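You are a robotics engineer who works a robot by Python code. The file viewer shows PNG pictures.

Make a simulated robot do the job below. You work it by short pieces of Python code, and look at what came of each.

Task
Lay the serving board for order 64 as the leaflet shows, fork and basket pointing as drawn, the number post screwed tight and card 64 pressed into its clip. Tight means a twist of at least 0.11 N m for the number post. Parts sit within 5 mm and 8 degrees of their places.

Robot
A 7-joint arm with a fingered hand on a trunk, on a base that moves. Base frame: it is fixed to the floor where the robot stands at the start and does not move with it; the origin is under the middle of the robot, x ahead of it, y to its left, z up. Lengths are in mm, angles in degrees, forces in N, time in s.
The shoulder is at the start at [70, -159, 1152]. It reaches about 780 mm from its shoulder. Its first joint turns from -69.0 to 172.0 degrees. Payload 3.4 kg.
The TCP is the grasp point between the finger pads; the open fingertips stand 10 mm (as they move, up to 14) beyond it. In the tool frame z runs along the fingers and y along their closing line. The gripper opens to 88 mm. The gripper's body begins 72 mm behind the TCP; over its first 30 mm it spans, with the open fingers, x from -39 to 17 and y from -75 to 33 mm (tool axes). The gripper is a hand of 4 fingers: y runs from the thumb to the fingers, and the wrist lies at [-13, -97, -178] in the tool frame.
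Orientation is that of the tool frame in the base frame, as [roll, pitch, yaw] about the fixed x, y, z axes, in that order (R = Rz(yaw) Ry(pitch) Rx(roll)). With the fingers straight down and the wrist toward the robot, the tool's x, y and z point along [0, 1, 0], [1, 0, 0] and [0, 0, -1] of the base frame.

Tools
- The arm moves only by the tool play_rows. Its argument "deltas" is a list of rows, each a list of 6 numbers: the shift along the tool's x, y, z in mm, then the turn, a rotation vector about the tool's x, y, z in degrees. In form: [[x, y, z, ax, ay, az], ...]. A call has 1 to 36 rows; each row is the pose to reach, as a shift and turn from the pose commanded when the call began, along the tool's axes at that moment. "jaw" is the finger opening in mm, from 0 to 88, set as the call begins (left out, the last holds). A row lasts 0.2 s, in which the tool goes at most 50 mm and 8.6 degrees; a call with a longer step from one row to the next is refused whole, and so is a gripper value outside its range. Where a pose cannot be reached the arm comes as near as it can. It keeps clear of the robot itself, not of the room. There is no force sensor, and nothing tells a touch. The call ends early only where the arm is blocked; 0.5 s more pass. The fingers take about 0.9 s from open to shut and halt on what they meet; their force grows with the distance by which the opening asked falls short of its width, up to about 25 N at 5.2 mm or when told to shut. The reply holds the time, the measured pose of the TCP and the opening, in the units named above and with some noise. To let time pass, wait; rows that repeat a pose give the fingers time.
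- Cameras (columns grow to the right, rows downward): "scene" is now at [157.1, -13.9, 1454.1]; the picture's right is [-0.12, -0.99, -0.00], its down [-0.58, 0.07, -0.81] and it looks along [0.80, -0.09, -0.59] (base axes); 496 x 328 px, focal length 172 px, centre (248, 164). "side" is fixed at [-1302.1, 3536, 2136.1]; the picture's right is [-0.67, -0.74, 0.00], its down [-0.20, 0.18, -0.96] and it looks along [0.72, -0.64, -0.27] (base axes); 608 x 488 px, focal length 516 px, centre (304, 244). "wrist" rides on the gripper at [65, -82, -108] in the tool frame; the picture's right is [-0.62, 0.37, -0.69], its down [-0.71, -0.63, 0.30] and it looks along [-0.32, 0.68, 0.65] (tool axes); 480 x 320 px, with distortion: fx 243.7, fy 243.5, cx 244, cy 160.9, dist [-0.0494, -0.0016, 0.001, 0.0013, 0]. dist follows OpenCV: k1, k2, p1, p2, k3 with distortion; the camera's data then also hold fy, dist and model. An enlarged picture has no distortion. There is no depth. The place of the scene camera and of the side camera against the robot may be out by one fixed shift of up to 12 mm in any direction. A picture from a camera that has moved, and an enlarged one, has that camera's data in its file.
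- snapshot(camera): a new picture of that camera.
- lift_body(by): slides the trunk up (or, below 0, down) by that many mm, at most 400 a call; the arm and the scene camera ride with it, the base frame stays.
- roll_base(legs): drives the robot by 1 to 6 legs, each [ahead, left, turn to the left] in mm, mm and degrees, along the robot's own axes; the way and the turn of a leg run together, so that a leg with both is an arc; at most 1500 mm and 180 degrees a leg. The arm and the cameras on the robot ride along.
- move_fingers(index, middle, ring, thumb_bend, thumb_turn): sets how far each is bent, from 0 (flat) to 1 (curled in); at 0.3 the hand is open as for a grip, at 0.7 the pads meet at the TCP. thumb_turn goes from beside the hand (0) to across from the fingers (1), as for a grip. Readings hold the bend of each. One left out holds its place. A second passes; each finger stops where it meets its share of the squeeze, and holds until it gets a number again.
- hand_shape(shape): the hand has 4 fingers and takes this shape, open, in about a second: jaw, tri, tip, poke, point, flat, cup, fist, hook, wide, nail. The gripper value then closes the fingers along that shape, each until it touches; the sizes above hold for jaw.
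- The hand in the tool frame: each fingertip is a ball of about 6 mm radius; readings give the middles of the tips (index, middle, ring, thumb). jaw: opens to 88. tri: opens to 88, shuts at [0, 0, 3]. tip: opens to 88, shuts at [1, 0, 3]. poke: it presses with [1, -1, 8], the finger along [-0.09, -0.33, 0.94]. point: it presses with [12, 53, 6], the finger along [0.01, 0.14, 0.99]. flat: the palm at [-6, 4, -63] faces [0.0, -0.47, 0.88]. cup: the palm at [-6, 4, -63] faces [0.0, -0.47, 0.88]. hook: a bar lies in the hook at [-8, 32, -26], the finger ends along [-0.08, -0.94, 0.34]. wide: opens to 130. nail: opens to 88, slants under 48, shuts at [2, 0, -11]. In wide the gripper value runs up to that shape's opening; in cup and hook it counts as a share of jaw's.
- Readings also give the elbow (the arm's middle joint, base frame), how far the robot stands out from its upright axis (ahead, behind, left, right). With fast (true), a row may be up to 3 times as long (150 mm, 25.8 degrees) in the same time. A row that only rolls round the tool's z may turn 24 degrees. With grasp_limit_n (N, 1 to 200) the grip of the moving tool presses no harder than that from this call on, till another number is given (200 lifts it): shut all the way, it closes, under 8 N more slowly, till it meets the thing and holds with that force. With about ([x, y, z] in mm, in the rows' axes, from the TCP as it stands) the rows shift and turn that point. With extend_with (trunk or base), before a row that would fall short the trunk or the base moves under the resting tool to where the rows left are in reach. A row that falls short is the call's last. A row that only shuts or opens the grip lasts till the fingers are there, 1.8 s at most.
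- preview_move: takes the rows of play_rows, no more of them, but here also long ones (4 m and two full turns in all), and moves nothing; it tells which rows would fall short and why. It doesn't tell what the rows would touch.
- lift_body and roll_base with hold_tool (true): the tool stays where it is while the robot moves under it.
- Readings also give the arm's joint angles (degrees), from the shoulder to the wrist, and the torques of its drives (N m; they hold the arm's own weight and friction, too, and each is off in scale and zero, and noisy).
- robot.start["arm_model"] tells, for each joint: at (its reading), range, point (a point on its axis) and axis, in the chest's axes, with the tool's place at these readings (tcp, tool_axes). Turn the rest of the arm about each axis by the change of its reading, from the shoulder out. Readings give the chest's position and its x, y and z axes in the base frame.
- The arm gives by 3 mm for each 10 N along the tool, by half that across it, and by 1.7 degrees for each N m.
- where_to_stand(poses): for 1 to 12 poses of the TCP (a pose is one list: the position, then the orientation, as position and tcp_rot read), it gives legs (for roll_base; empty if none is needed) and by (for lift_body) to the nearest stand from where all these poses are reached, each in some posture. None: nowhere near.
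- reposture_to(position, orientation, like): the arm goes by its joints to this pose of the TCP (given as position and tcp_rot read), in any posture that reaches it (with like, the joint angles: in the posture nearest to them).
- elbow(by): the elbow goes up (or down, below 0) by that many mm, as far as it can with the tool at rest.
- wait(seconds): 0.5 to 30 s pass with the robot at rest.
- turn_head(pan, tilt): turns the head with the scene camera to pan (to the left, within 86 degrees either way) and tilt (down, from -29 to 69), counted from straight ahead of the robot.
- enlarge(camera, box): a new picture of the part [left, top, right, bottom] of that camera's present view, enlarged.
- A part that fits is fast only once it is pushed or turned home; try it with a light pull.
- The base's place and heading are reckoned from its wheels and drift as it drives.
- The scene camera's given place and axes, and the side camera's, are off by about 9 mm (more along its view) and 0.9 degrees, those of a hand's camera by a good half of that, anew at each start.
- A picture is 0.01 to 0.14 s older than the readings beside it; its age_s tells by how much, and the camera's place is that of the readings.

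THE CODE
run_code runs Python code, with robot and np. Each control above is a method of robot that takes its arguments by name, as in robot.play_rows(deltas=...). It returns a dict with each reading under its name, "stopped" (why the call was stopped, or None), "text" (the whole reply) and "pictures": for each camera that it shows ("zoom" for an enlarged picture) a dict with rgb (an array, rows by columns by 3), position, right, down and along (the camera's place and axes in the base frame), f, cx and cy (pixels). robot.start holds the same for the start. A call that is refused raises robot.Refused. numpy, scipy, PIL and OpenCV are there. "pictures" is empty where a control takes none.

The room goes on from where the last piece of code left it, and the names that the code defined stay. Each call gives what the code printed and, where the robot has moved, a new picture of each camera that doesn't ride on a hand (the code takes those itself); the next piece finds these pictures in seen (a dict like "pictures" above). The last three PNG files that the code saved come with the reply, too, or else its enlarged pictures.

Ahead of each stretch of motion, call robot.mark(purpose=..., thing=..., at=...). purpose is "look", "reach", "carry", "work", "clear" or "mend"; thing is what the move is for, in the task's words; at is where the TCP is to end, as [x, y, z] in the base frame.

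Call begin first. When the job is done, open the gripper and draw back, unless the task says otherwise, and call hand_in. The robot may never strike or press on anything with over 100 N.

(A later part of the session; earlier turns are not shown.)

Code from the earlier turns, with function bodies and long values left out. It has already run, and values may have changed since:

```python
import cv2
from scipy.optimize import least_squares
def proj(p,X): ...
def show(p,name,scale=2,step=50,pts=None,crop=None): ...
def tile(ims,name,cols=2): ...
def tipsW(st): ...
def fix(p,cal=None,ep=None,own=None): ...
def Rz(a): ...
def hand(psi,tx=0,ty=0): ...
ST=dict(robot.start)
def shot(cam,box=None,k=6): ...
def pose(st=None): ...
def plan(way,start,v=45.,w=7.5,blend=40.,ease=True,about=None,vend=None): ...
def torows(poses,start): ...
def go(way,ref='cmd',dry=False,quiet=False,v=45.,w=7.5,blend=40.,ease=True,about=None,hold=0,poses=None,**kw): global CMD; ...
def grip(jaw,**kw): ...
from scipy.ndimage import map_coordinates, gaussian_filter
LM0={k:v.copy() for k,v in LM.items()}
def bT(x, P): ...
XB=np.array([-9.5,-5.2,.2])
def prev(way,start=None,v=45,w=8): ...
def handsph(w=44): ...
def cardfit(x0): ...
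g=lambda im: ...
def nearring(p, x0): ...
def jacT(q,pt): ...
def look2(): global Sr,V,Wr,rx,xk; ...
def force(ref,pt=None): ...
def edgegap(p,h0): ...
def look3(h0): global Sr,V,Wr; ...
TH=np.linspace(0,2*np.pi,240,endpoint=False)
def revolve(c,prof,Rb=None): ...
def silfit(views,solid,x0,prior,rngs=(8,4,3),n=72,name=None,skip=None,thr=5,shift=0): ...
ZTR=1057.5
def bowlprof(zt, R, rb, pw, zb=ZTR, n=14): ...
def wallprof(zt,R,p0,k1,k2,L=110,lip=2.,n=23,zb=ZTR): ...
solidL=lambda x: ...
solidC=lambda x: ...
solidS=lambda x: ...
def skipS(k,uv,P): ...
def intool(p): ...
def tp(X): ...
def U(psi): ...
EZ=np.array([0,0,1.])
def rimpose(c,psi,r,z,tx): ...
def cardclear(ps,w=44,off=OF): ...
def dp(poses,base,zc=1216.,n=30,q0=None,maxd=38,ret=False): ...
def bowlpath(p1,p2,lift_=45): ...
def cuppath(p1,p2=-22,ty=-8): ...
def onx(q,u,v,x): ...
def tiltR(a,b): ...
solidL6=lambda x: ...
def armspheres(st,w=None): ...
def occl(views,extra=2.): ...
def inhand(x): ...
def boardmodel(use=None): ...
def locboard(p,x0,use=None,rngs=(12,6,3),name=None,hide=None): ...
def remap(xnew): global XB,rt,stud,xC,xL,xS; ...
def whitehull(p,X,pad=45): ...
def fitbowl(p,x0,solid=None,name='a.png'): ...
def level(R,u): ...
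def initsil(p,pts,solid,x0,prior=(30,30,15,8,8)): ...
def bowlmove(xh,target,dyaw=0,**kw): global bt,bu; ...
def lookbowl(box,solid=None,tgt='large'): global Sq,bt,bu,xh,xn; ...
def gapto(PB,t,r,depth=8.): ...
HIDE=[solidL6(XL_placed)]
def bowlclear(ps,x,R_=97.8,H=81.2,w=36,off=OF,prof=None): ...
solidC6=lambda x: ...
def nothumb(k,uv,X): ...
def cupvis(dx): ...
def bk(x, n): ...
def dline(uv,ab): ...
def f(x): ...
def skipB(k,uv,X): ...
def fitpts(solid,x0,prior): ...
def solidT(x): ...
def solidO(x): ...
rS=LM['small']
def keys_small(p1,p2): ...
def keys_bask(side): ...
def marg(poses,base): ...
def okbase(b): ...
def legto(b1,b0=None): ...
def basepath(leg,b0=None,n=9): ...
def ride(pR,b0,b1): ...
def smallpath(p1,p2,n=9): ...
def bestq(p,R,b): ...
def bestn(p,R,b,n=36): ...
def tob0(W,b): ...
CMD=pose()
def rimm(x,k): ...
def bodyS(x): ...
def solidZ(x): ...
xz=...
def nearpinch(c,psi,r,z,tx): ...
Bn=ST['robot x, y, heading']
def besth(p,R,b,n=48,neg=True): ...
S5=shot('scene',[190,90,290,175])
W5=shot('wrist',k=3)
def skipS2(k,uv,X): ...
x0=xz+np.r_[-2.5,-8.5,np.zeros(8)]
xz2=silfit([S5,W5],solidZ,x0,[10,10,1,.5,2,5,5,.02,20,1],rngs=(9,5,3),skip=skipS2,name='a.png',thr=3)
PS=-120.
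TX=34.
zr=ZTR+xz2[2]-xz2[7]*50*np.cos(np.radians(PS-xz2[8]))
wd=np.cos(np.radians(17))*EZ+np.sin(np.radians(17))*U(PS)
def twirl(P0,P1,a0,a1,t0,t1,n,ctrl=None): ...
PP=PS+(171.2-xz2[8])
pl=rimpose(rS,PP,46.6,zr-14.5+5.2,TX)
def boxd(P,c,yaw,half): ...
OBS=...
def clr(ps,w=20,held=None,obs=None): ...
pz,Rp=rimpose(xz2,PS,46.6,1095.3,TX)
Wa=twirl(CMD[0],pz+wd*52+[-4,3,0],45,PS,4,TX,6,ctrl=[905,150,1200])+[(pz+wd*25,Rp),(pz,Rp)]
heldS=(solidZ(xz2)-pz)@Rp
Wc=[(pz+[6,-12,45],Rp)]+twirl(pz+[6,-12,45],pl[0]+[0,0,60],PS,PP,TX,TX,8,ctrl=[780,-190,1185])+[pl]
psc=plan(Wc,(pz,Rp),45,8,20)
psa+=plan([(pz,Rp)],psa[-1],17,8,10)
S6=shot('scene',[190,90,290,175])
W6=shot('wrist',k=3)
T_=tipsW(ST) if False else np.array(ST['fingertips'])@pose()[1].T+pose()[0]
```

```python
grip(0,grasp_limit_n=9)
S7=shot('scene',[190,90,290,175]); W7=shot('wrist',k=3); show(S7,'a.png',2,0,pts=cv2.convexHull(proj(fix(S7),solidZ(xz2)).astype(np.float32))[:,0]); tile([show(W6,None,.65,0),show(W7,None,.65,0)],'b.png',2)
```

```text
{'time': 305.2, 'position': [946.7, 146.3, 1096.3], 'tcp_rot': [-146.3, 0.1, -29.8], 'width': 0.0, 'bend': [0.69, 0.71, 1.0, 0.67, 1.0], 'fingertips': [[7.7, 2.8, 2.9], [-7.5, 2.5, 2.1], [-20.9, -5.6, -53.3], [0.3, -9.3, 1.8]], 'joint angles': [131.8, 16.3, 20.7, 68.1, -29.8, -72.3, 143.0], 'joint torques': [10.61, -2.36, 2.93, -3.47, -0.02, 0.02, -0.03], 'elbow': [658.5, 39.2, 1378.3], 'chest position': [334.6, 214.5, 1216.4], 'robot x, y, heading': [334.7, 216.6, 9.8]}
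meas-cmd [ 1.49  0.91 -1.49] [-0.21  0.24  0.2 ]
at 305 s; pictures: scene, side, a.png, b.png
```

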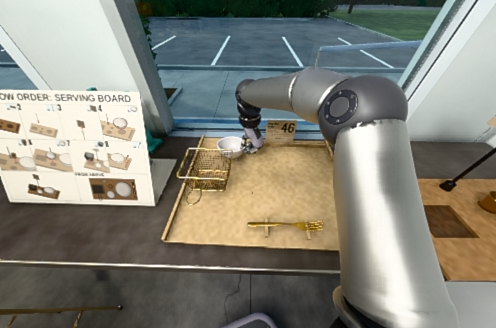

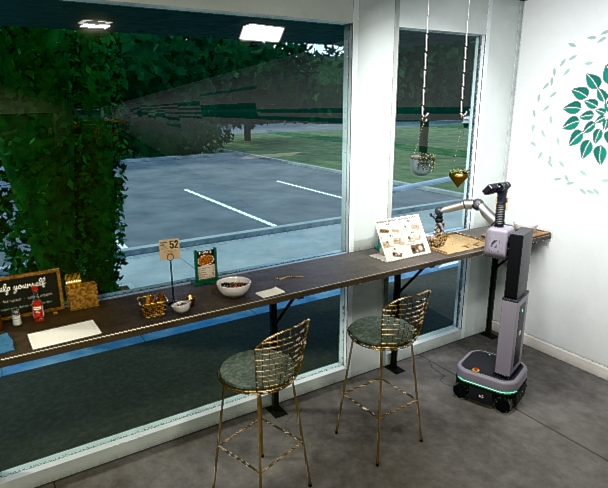

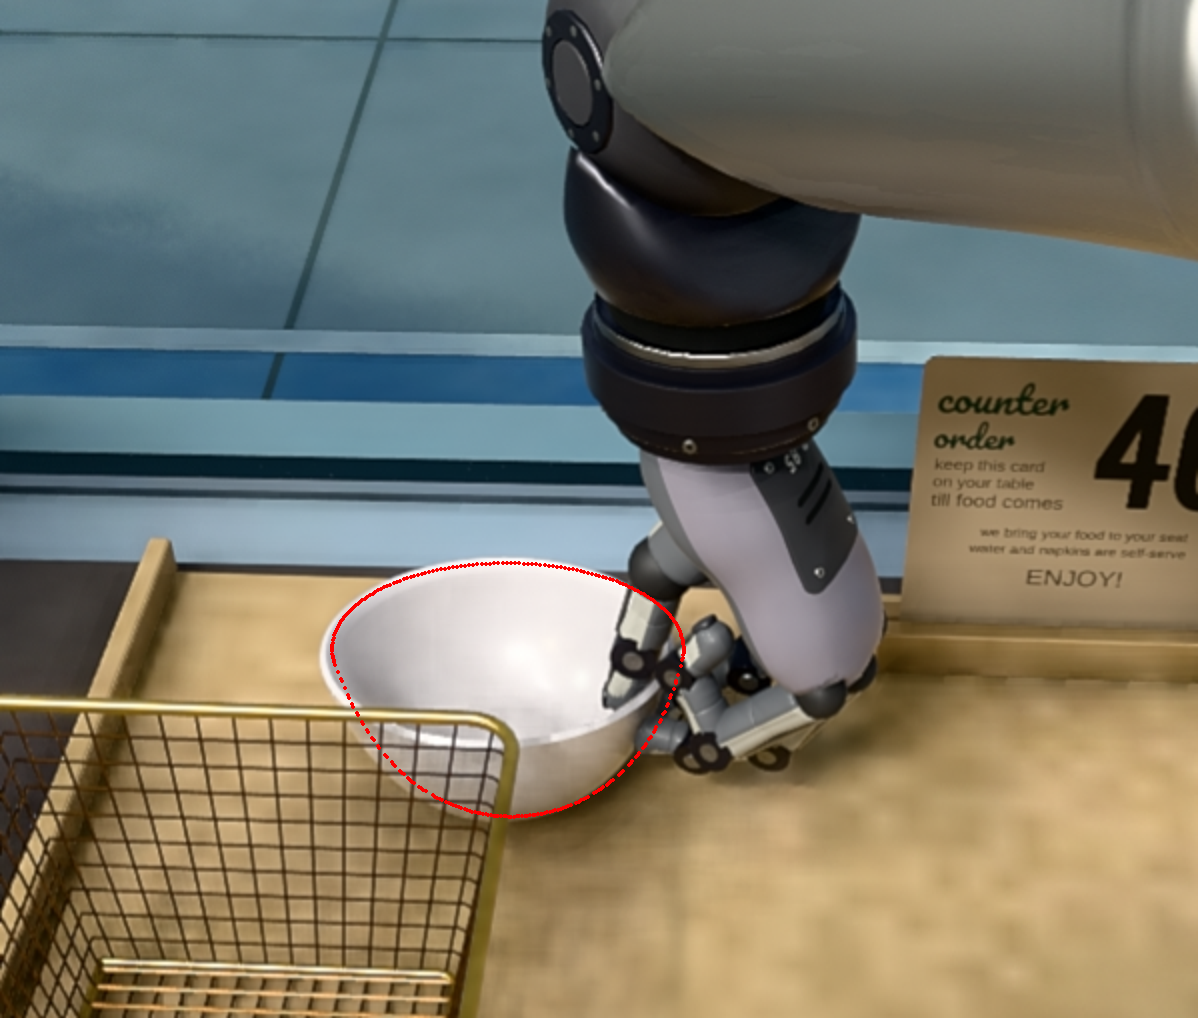

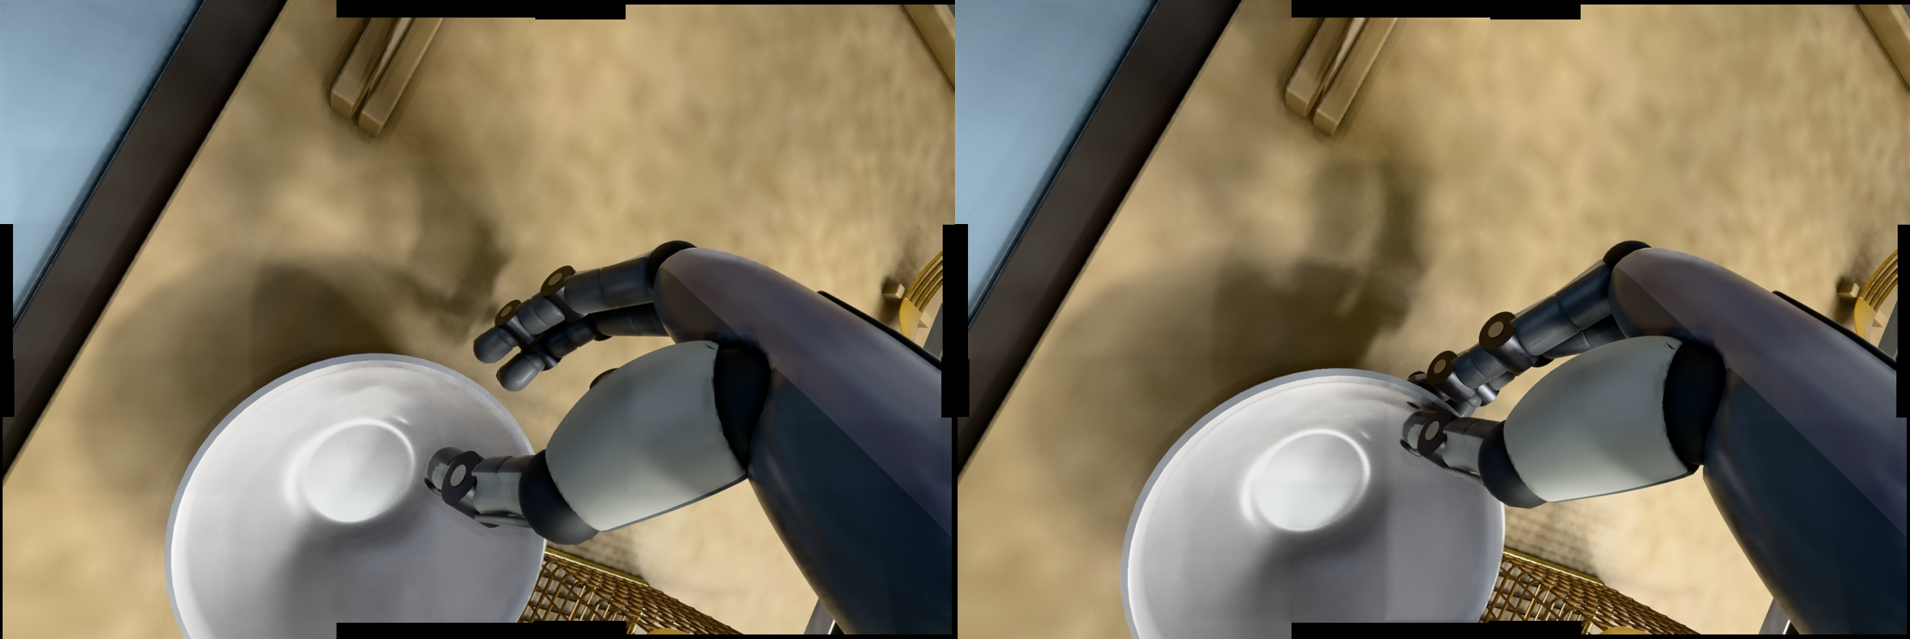

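```python
robot.mark(purpose='carry',thing='small bowl',at=[float(v) for v in pl[0]])
go([(CMD[0]+[1,-2,15],CMD[1]),(CMD[0]+[4,-14,45],CMD[1])],v=12,blend=10)
S8=shot('scene',[190,80,290,170]); W8=shot('wrist',k=3); show(S8,'a.png',2,50); tile([show(W7,None,.65,0),show(W8,None,.65,0)],'b.png',2)
```

```text
{'time': 307.0, 'position': [948.7, 130.7, 1141.9], 'tcp_rot': [-146.3, 0.1, -29.8], 'width': 0.0, 'bend': [0.69, 0.71, 1.0, 0.67, 1.0], 'fingertips': [[7.7, 2.8, 2.9], [-8.4, 2.6, 3.0], [-21.2, -3.8, -54.6], [0.3, -9.3, 1.8]], 'joint angles': [134.5, 16.5, 20.2, 63.1, -28.5, -79.2, 139.7], 'joint torques': [10.75, -1.82, 2.94, -3.72, 0.01, 0.11, 0.02], 'elbow': [648.5, 39.5, 1384.9], 'chest position': [334.7, 214.4, 1216.4], 'robot x, y, heading': [334.7, 216.6, 9.8]}
meas-cmd [-0.51 -0.69 -0.89] [-0.21  0.24  0.2 ]
at 307 s; pictures: scene, side, a.png, b.png
```

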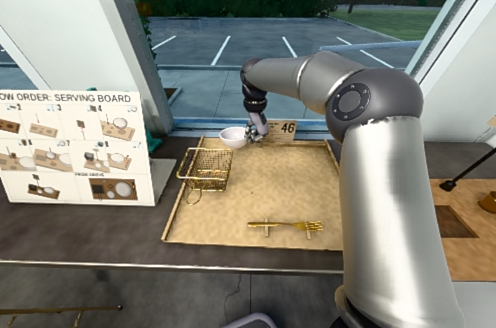

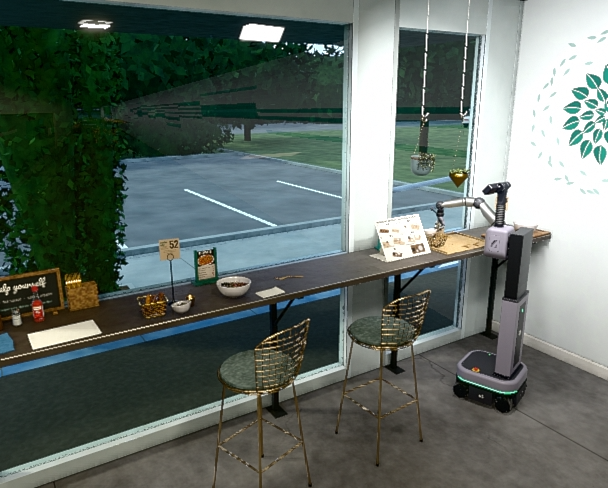

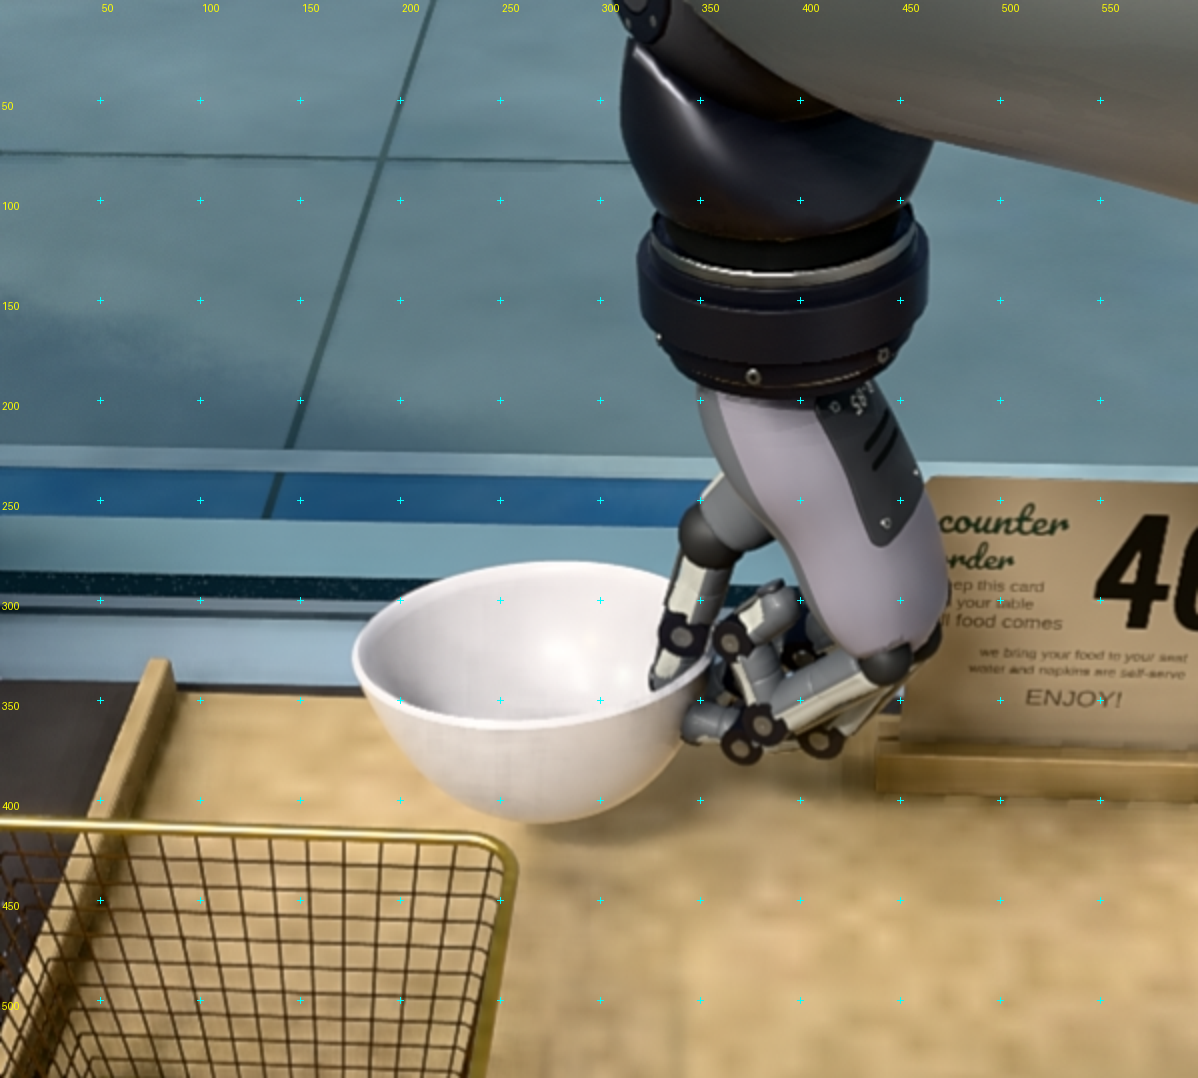

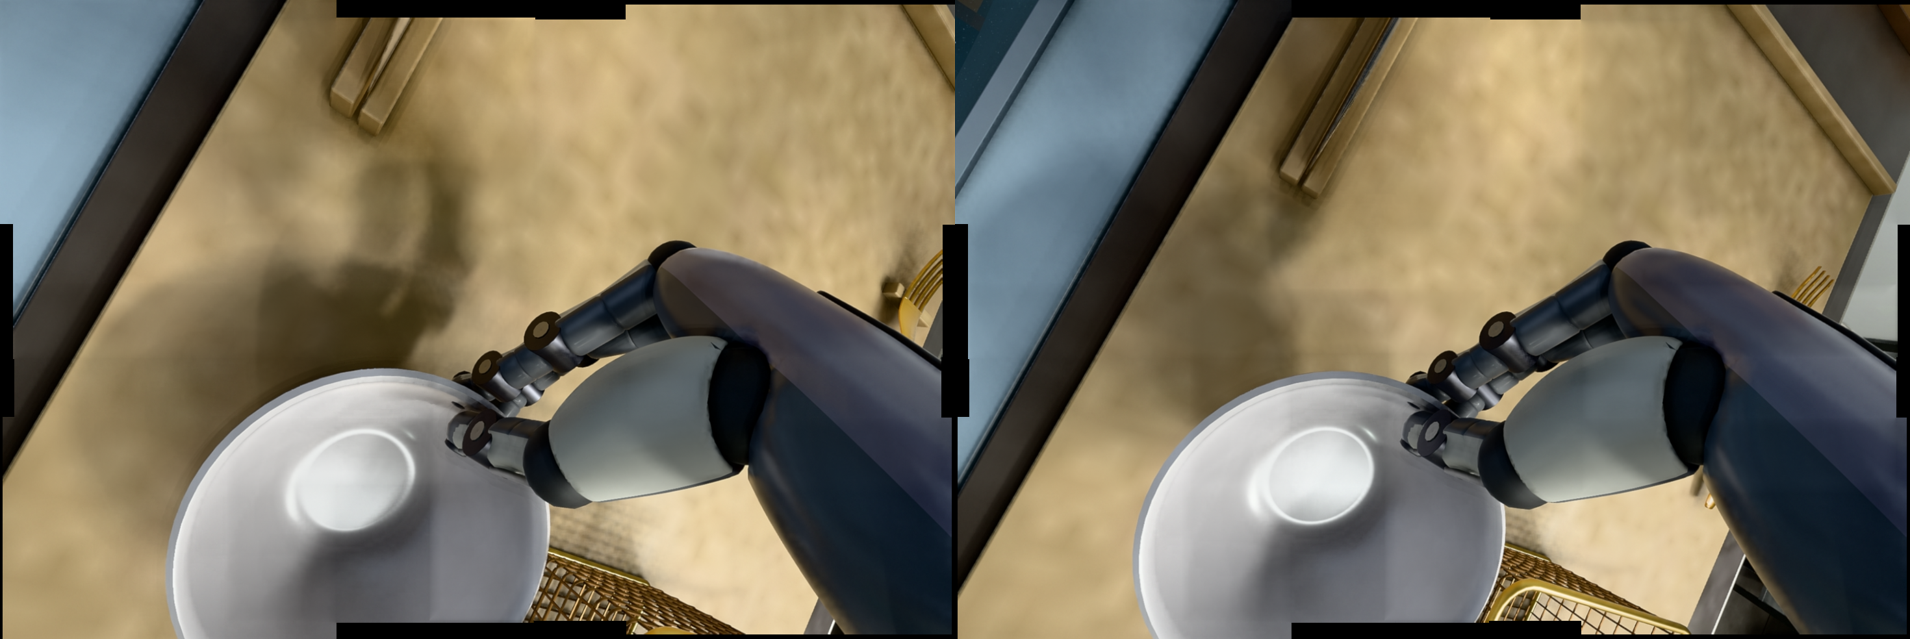

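```python
xzb=(xz+xz2)/2; xzb[8]=0; BS=bodyS(xzb); BS=np.vstack([BS,np.c_[18*np.cos(TH),18*np.sin(TH),0*TH]])
def RS6(x): return tiltR(x[3],x[4])@Rz(x[5])
def solidS6(x): return BS@RS6(x).T+x[:3]
def skipH(views):
    sk=occl(views,2); return lambda k,uv,X: sk(k,uv,X)
x0=np.r_[xz2[:2]+[4,-12],ZTR+43,0,0,xz2[8]]
xh=silfit([S8,W8],solidS6,x0,[8,8,8,6,6,6],rngs=(22,12,6,3),skip=skipH([S8,W8]),name='a.png',thr=3)
P,R=pose(); sbt=R.T@(xh[:3]-P); sbR=R.T@RS6(xh); print(sbt)
```

```text
fit [ 969.49  172.57 1101.01   -5.27    0.32  -24.3 ] 
 sd [0.24 0.53 0.13 0.67 0.34 2.99] n [50, 25] med 0.21
[ -2.69 -16.14  59.91]
at 307 s; pictures: a.png
```

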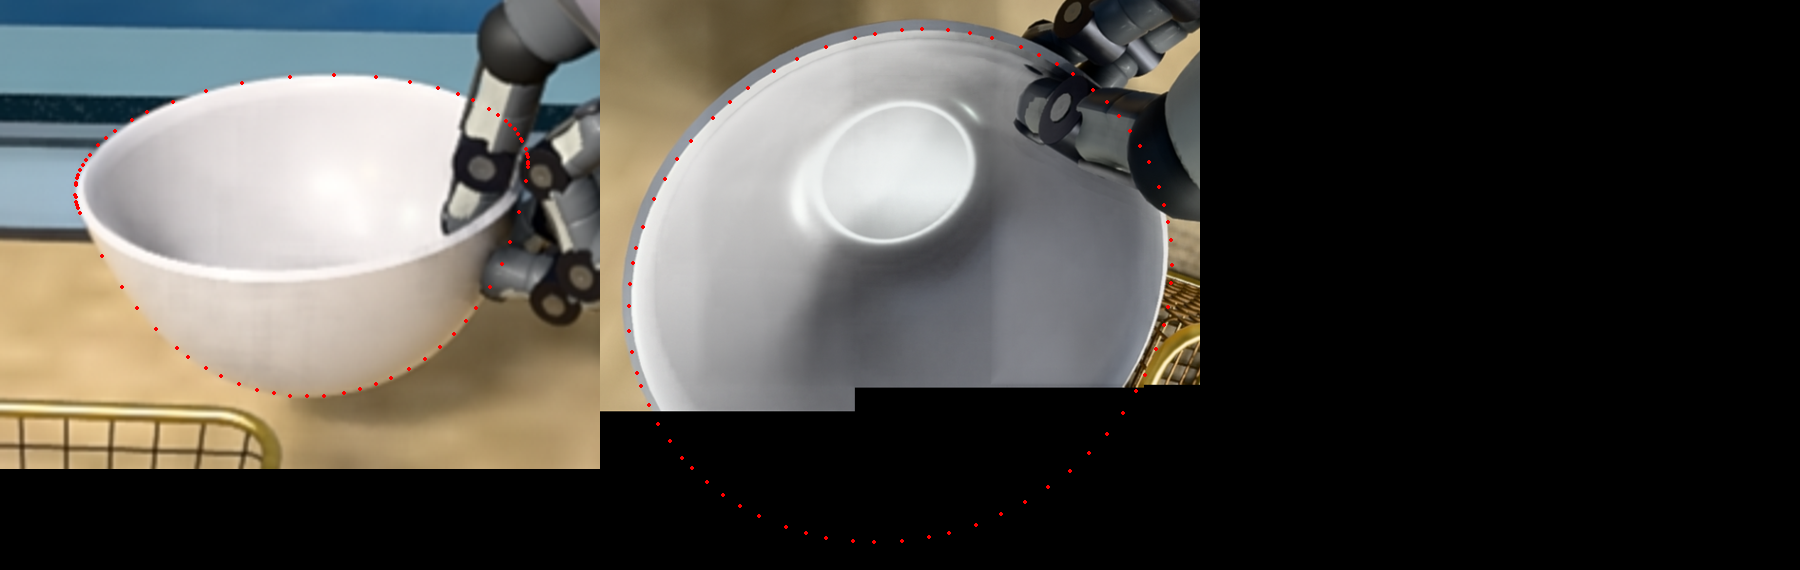

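```python
def handfor(foot,yaw,bt_,bR_):
    R=Rz(yaw)@bR_.T; return np.array(foot)-R@bt_,R
F0=xh[:3]; F1=np.r_[rS[:2]+[-1,3],1100.]; C1=np.array([860,-60,1135.]); C2=np.array([590,-250,1135.])
Wc=[]
for t in np.linspace(0,1,11)[1:]:
    F=(1-t)**3*F0+3*t*(1-t)**2*C1+3*t*t*(1-t)*C2+t**3*F1; Wc.append(handfor(F,xh[5]+(168-xh[5])*t,sbt,sbR))
psc=plan(Wc,CMD,40,7.5,20); heldS=BS@sbR.T+sbt
OBS['large']=([582.5,-621,1105],16,[90,90,40])
print(len(psc),clr(psc,8,heldS)); go(None,poses=psc,dry=True); print(dp(psc,Bn,n=48,q0=ST['joint angles']),psc[-1][0])
for (q,e),(p,R) in list(zip(dp(psc,Bn,n=48,q0=ST['joint angles'],ret=True),psc))[2::4]: print(p.round(),q.round(),e.round())
```

```text
27 {'c46': (46, 3, 27, 2), 'bask': (70, 0, 18, 0), 'c64': (64, 24, 108, 22), 'post': (96, 22, 97, 21), 'cup': (79, 26, 36, 25), 'tray': (71, 0, 45, 0), 'large': (116, 26, 36, 26)}
27 rows; would fall short: row 25, 26, 27 (row 25: joint 7 at its end (1 is at the shoulder); short by 2.0 mm and 12.0 degrees; another posture of the arm reaches the last pose; with extend_with the robot looks for a place from which the rows are in reach)
fingertips at the last pose, as now bent (base frame): [[542.0, -400.0, 1134.0], [557.0, -404.0, 1134.0], [576.0, -378.0, 1184.0], [546.0, -410.0, 1142.0]]
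(11, 27) [ 548.33 -401.29 1136.75]
[ 929.   61. 1147.] [140.   8. -13.  68.   4. -74.  95.] [ 633.   61. 1411.]
[ 883.  -38. 1156.] [140.   8. -35.  70.  16. -76.  45.] [ 630.   52. 1413.]
[ 823. -121. 1162.] [137.   6. -55.  73.  29. -78.  -4.] [ 637.   54. 1406.]
[ 751. -193. 1162.] [139.   9. -65.  81.  31. -74. -47.] [ 626.   38. 1415.]
[ 674. -261. 1158.] [137.  11. -79.  88.  40. -73. -95.] [ 629.   24. 1410.]
[ 599. -333. 1148.] [ 141.   21.  -87.   88.   40.  -70. -138.] [ 607.  -24. 1412.]
[ 548. -401. 1137.] [ 158.   33.  -89.   79.   24.  -66. -161.] [ 540.  -88. 1419.]
at 307 s; pictures: scene, side
```

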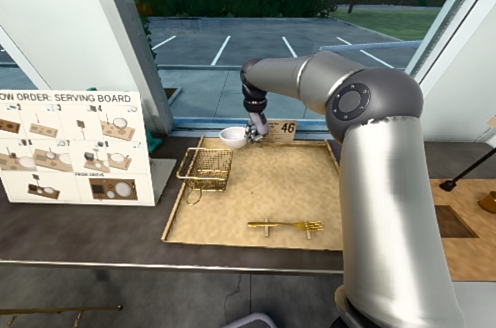

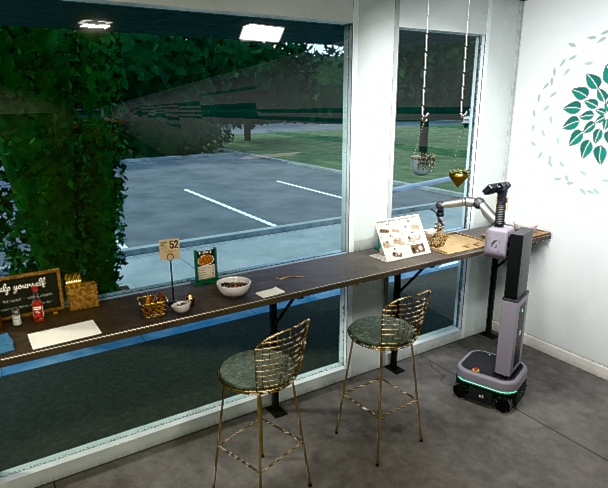

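```python
def carryS(yaw,ex=1.,w=7.5,C1=C1,C2=C2):
    Wc=[]
    for t in np.linspace(0,1,13)[1:]:
        F=(1-t)**3*F0+3*t*(1-t)**2*C1+3*t*t*(1-t)*C2+t**3*F1; Wc.append(handfor(F,xh[5]+(yaw-xh[5])*min(1,t*ex),sbt,sbR))
    return plan(Wc,CMD,40,w,20)
for yaw,ex,w in[(168,1,5.8),(168,1.2,7.5),(168,1.4,7.5),(160,1,7.5),(160,1.2,7.5),(152,1,7.5)]:
    ps=carryS(yaw,ex,w); print(yaw,ex,w,end=' '); 
    if len(ps)<=36: r=robot.preview_move(deltas=torows(ps,CMD)); print(len(ps),r['text'][:130].split('\n')[0])
print({k:v for k,v in r.items() if k not in('pictures','text')})
```

```text
168 1 5.8 35 would fall short: row 33, 34, 35 (row 33: joint 7 at its end (1 is at the shoulder); short by 2.0 mm and 9.0 degrees; another post
168 1.2 7.5 30 would fall short: row 25, 26, 30 (row 25: joint 6, 7 at its end (1 is at the shoulder); short by 1.0 mm and 16.0 degrees; another 
168 1.4 7.5 32 would fall short: row 26, 27, 28, 31, 32 (row 26: joint 6, 7 at its end (1 is at the shoulder); short by 1.0 mm and 16.0 degrees; 
160 1 7.5 26 would fall short: row 25, 26 (row 25: joint 7 at its end (1 is at the shoulder); short by 1.0 mm and 14.0 degrees; another posture
160 1.2 7.5 29 would fall short: row 25, 26, 27, 28, 29 (row 25: joint 7 at its end (1 is at the shoulder); short by 1.0 mm and 15.0 degrees; ano
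152 1 7.5 25 every row is in reach
{'stopped': None, 'every row is in reach': '', 'fingertips at the last pose, as now bent (base frame)': [[556.0, -403.0, 1134.0], [569.0, -411.0, 1134.0], [595.0, -391.0, 1184.0], [557.0, -414.0, 1142.0]]}
at 307 s; pictures: scene, side
```

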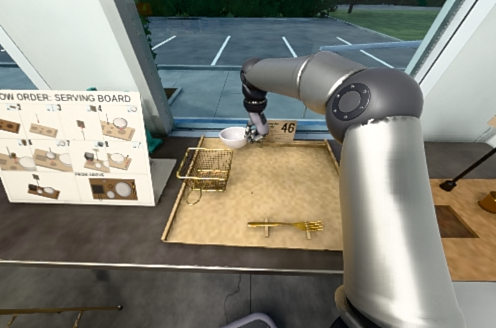

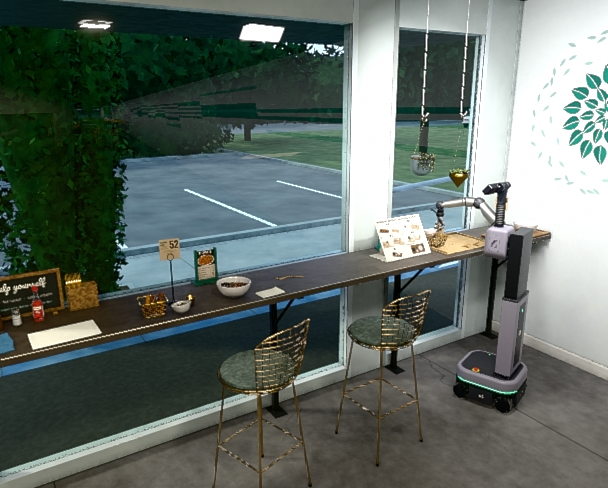

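```python
ps=carryS(150,1,7); print(len(ps),clr(ps,8,heldS)); r=go(None,poses=ps,dry=True)
if 'every row' in r['text']:
    robot.mark(purpose='carry',thing='small bowl',at=[float(v) for v in ps[-1][0]]); go(None,poses=ps)
    W9=shot('wrist',k=3); show(W9,'b.png',1,100); print(ST['joints allow a turn about the tool\'s z of'])
```

```text
27 {'c46': (50, 3, 26, 2), 'bask': (70, 0, 19, 0), 'c64': (39, 25, 109, 22), 'post': (74, 22, 97, 21), 'cup': (62, 26, 36, 25), 'tray': (71, 0, 45, 0), 'large': (108, 26, 37, 26)}
27 rows; every row is in reach
fingertips at the last pose, as now bent (base frame): [[558.0, -404.0, 1134.0], [571.0, -412.0, 1134.0], [597.0, -393.0, 1184.0], [559.0, -414.0, 1142.0]]
{'time': 315.1, 'position': [563.9, -407.5, 1137.8], 'tcp_rot': [-141.3, 2.6, 144.7], 'width': 0.0, 'bend': [0.68, 0.71, 1.0, 0.67, 1.0], 'fingertips': [[7.2, 3.0, 5.1], [-8.5, 3.6, 3.7], [-21.2, -3.8, -54.6], [-0.4, -7.1, 1.9]], 'joint angles': [161.1, 35.5, -83.3, 73.9, 16.6, -66.6, -135.2], 'joint torques': [1.86, -15.19, -0.63, -4.37, -0.1, 0.12, 0.01], 'elbow': [532.4, -101.5, 1414.5], 'chest position': [334.0, 213.5, 1216.1], 'robot x, y, heading': [334.7, 216.6, 9.8]}
meas-cmd [ 1.   -0.46  1.05] [-0.31  0.02  0.08]
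[70.0, -90.0]
at 315 s; pictures: scene, side, b.png
```

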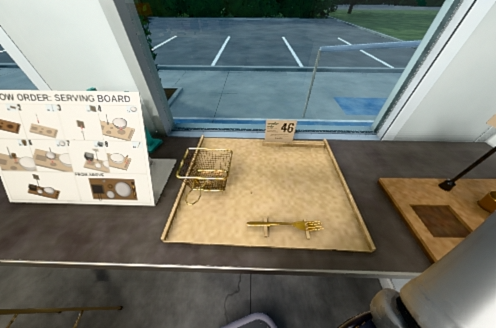

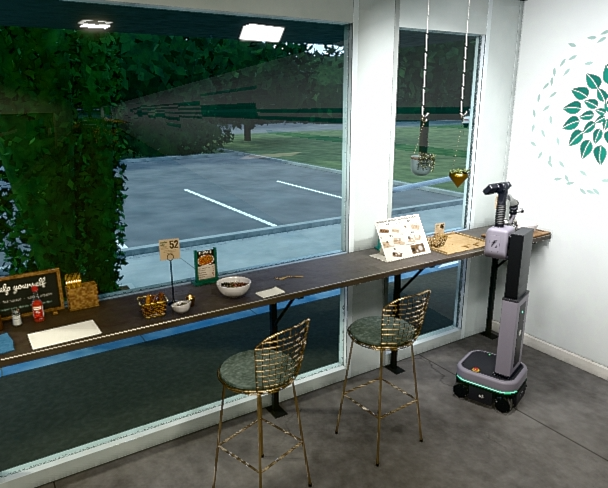

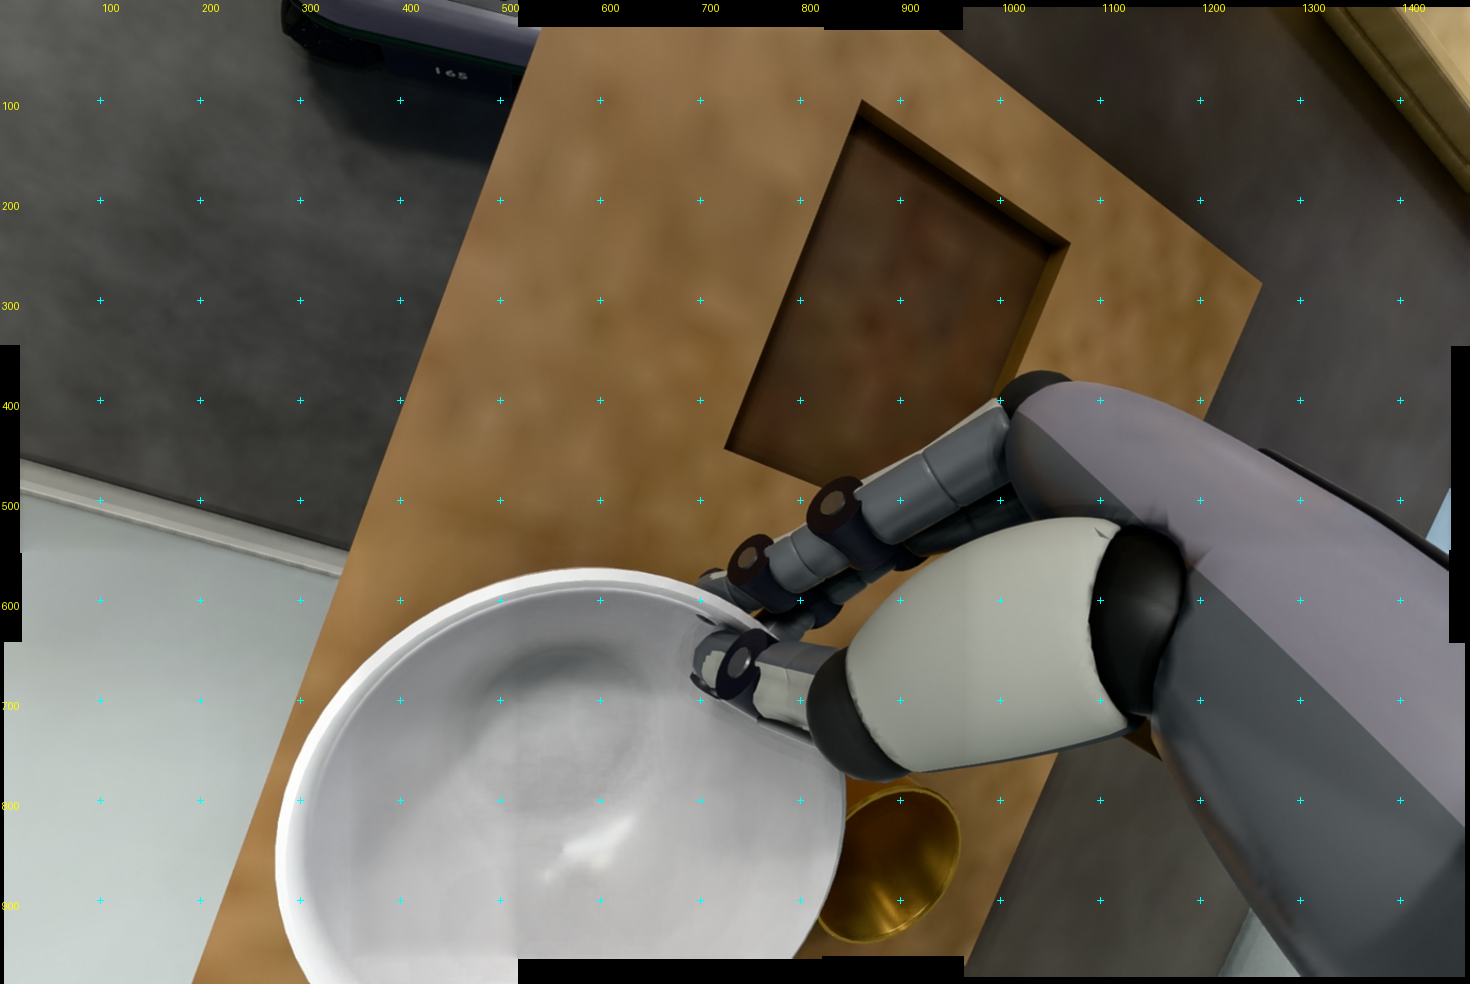

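```python
SC=shot('scene')
P,R=pose(); Rb_=R@sbR; u=Rb_[:,2]; x0=np.r_[P+R@sbt,-np.degrees(u[1]),np.degrees(u[0]),np.degrees(np.arctan2(Rb_[1,0],Rb_[0,0]))]; print(x0)
xn=locboard(W9,XB,hide=[solidS6(x0)]+HIDE,rngs=(22,10,5,3),name='b.png'); 
xs_=locboard(SC,XB,hide=HIDE,rngs=(14,7,3)); print(bT(xn,LM0['small'])[0],bT(xs_,LM0['small'])[0])
xh=silfit([W9],solidS6,x0,[2,2,2,3,3,2],rngs=(14,6,3),skip=skipH([W9]),name='a.png',thr=3)
```

```text
[ 538.53 -450.87 1101.29   -0.31    0.02  150.08]
fit [-9.11 -9.37 -0.08] sd [0.3  0.11 0.09] n [32] med 0.32
fit [-8.12 -8.45  0.34] sd [0.22 0.12 0.08] n [35] med 0.08
[ 540.98 -455.04 1070.75] [ 541.58 -454.58 1070.75]
fit [ 540.26 -451.6  1096.78    0.28   -3.21  150.66] 
 sd [0.32 0.89 0.32 0.95 0.59 2.06] n [23] med 0.39
at 315 s; pictures: b.png, a.png
```

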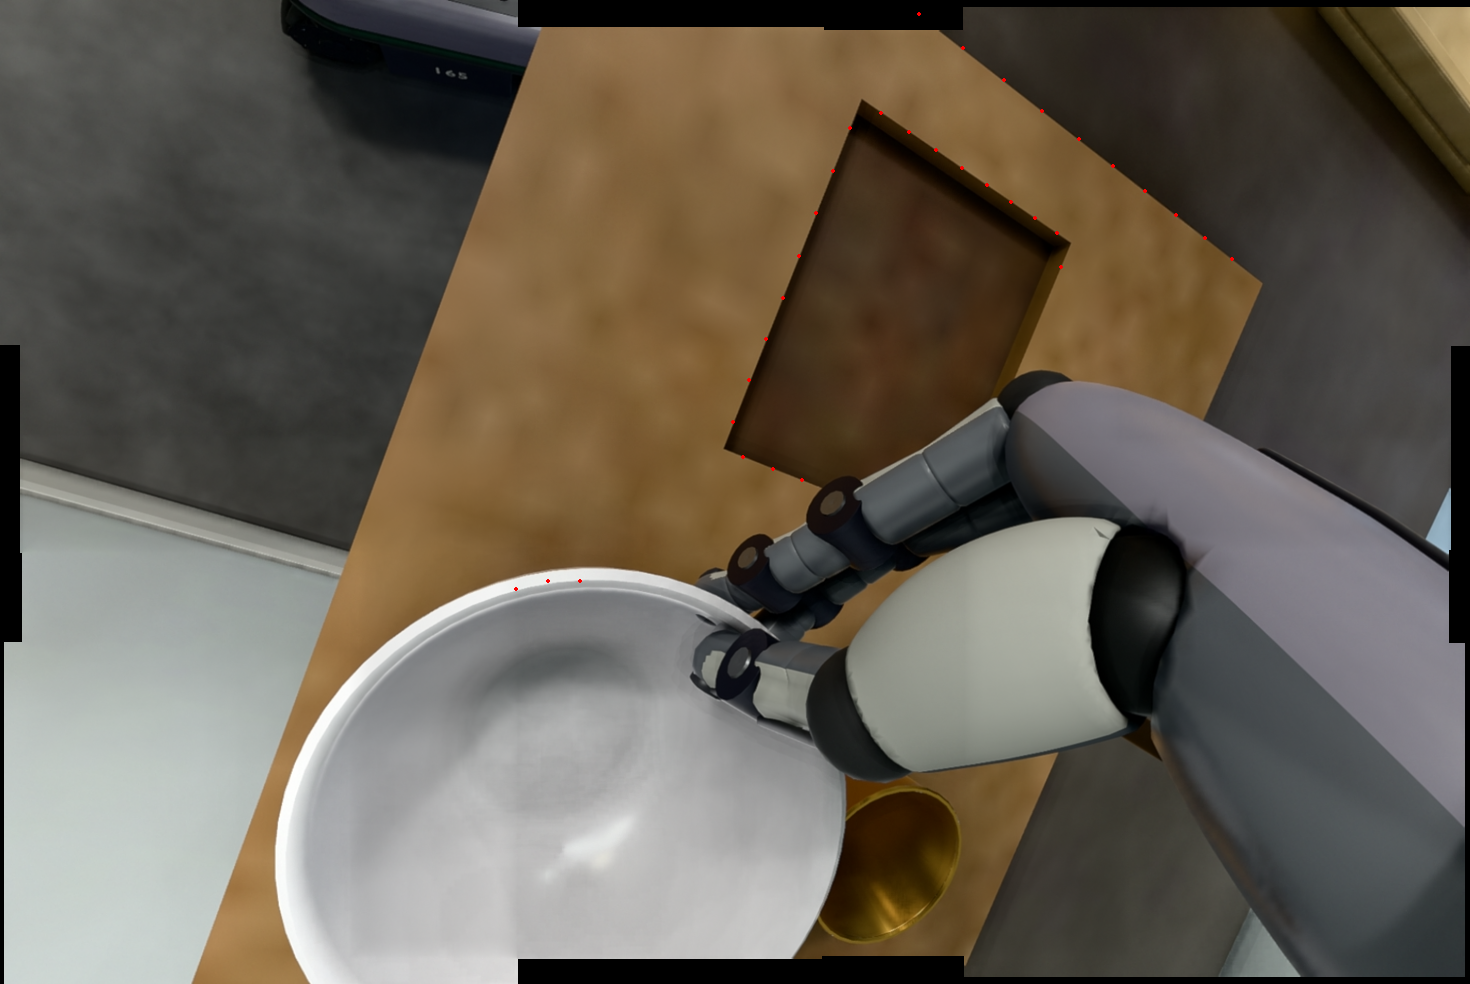

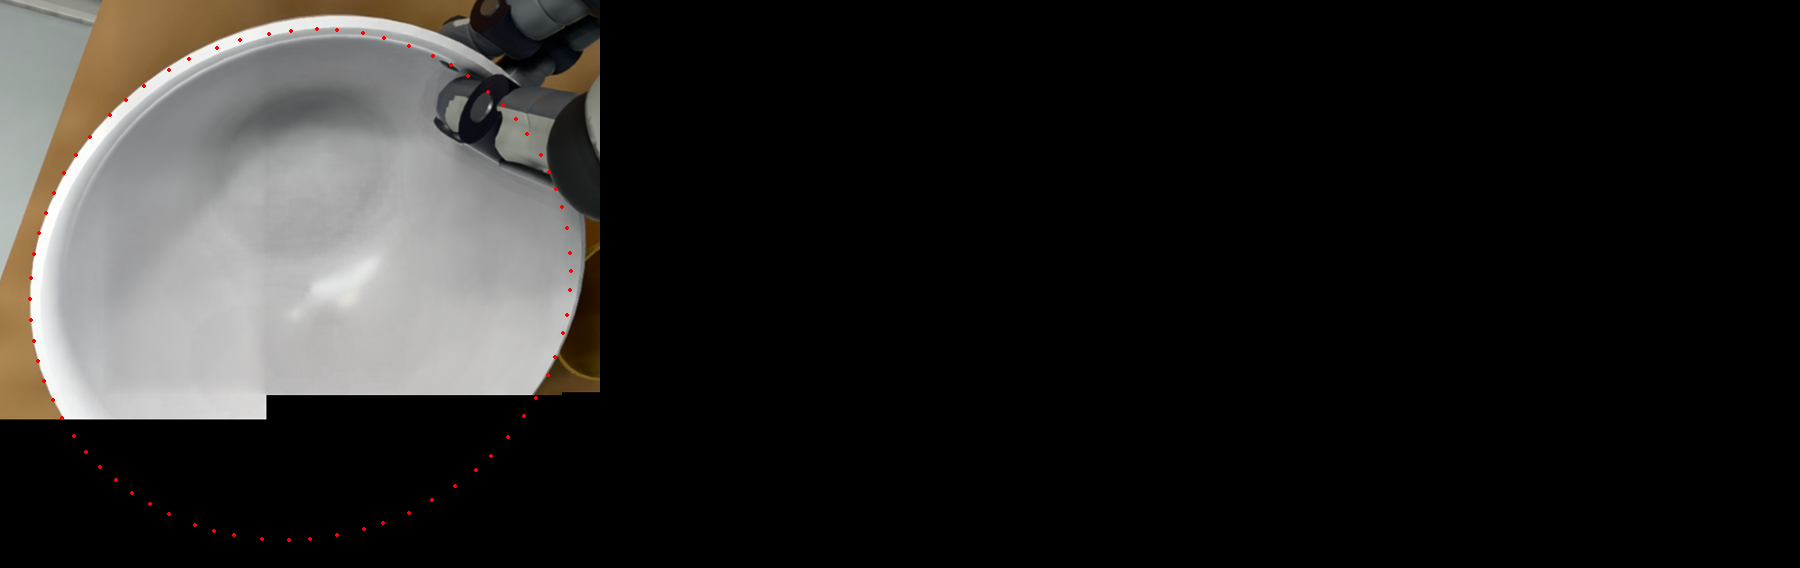

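```python
def outerpts(p,P,rg=30,n=90,skip=None):
    q=fix(p); uv=proj(q,P); im=gaussian_filter(p['rgb'].astype(float),(.8,.8,0)); H,W=im.shape[:2]; out=[]
    for a in np.linspace(0,2*np.pi,n,endpoint=False):
        d=np.array([np.cos(a),np.sin(a)]); i=(uv@d).argmax(); s=np.arange(-rg,rg,.25); xy=uv[i]+s[:,None]*d
        if xy[:,0].min()<30 or xy[:,1].min()<30 or xy[:,0].max()>W-30 or xy[:,1].max()>H-38 or (skip and skip(uv[i])): continue
        c=np.stack([map_coordinates(im[...,k],[xy[:,1],xy[:,0]],order=1) for k in range(3)],1); sat=(c[:,0]-c[:,2])/(c[:,0]+10)
        if sat[-8:].min()<.25 or sat[:8].max()>.15: continue
        rb=c[:,0]-c[:,2]; j=np.argmax(sat>.22); lo,hi=rb[max(0,j-20)],rb[min(len(s)-1,j+14)]; k0=max(0,j-20); j=k0+np.argmax(rb[k0:]>(lo+hi)/2); out.append(xy[j])
    return np.array(out)
def fitouter(views,pts,solid,x0,prior):
    Q=[fix(p) for p in views]; x0=np.array(x0,float)
    def f(d):
        P=solid(x0+d-1); r=[]
        for q,U_ in zip(Q,pts):
            h=cv2.convexHull(proj(q,P).astype(np.float32)); r+=[cv2.pointPolygonTest(h,(float(u),float(v)),True) for u,v in U_]
        return np.r_[r,(d-1)/np.array(prior)]
    s=least_squares(f,np.ones(len(x0)),diff_step=.05,loss='soft_l1'); print('fit',s.x+x0-1,'med',np.median(np.abs(s.fun)).round(2),'sd',np.sqrt(np.diag(np.linalg.pinv(s.jac.T@s.jac)))); return s.x+x0-1
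def poseS(st=None):
    P,R=pose(st); Rb_=R@sbR; u=Rb_[:,2]; return np.r_[P+R@sbt,-np.degrees(u[1]),np.degrees(u[0]),np.degrees(np.arctan2(Rb_[1,0],Rb_[0,0]))]
x8=poseS(W8['st']); thumb=lambda uv:uv[0]>680 and uv[1]<790
o8=outerpts(W8,solidS6(x8),skip=thumb); 
uv=proj(fix(S8),solidS6(x8)); A=np.linspace(0,2*np.pi,50,endpoint=False); s8=uv[(uv@np.c_[np.cos(A),np.sin(A)].T).argmax(0)]; s8=s8[s8[:,0]<325]
x8n=fitouter([W8,S8],[o8,s8],solidS6,x8,[4,4,4,4,4,3]); P,R=pose(W8['st']); sbt=R.T@(x8n[:3]-P); sbR=R.T@RS6(x8n); print(sbt)
x9=poseS(); o9=outerpts(W9,solidS6(x9),skip=thumb); print(x9,len(o8),len(o9)); xh=fitouter([W9],[o9],solidS6,x9,[1,1,1,2,2,1])
tile([show(W8,None,1,0,pts=np.vstack([o8,cv2.convexHull(proj(fix(W8),solidS6(x8n)).astype(np.float32))[::4,0]]),crop=(200,500,950,984)),show(W9,None,1,0,pts=np.vstack([o9,cv2.convexHull(proj(fix(W9),solidS6(xh)).astype(np.float32))[::4,0]]),crop=(200,500,950,984))],'a.png',2)
```

```text
fit [ 971.18  172.43 1099.92   -3.68    0.07  -22.57] med 0.53 sd [0.26 0.51 0.17 0.6  0.38 2.77]
[ -1.15 -16.13  61.21]
[ 536.85 -450.66 1100.2    -1.86    0.43  151.81] 39 28
fit [ 537.43 -447.74 1099.73   -0.49    2.86  152.64] med 0.55 sd [0.3  1.08 0.25 1.1  0.42 1.41]
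at 315 s; pictures: a.png
```

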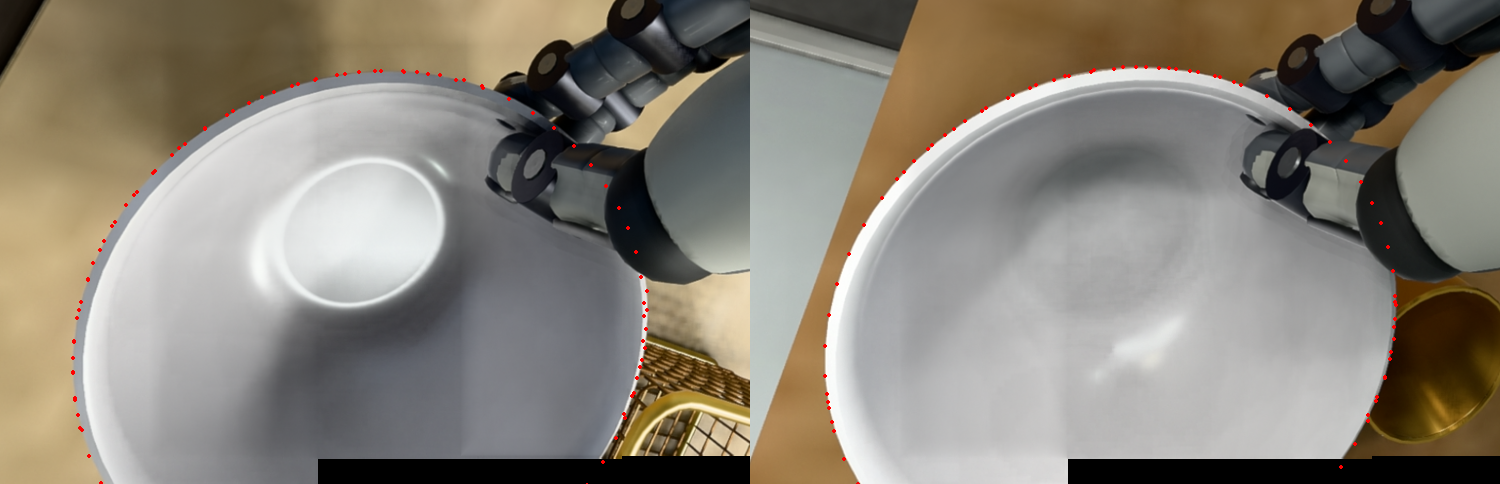

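```python
o6=outerpts(W6,solidS6(np.r_[xz2[:2],ZTR,0,0,xz2[8]]),rg=36,skip=lambda uv:uv[0]>740 and 680<uv[1]<850); x6=fitouter([W6],[o6],solidS6,np.r_[xz2[:2],ZTR,0,0,-22],[5,5,1,.05,.05,1])
ims=[]
for p,x in((W6,x6),(W8,x8n),(W9,xh),(W9,x9)):
    C=np.c_[17*np.cos(TH),17*np.sin(TH),np.full(len(TH),3.)][::3]@RS6(x).T+x[:3]; q=dict(p); a=p['rgb'][620:850,420:680].astype(float); lo,hi=np.percentile(a,[3,99]); q['rgb']=((p['rgb']-lo)/(hi-lo)*255).clip(0,255).astype(np.uint8)
    ims.append(show(q,None,3,20,pts=proj(fix(p),C),crop=(420,620,680,850)))
tile(ims,'a.png',2)
```

```text
fit [ 970.65  184.66 1057.41    0.     -0.03  -22.43] med 0.34 sd [0.06 0.07 0.21 0.05 0.06 0.99]
at 315 s; pictures: a.png
```

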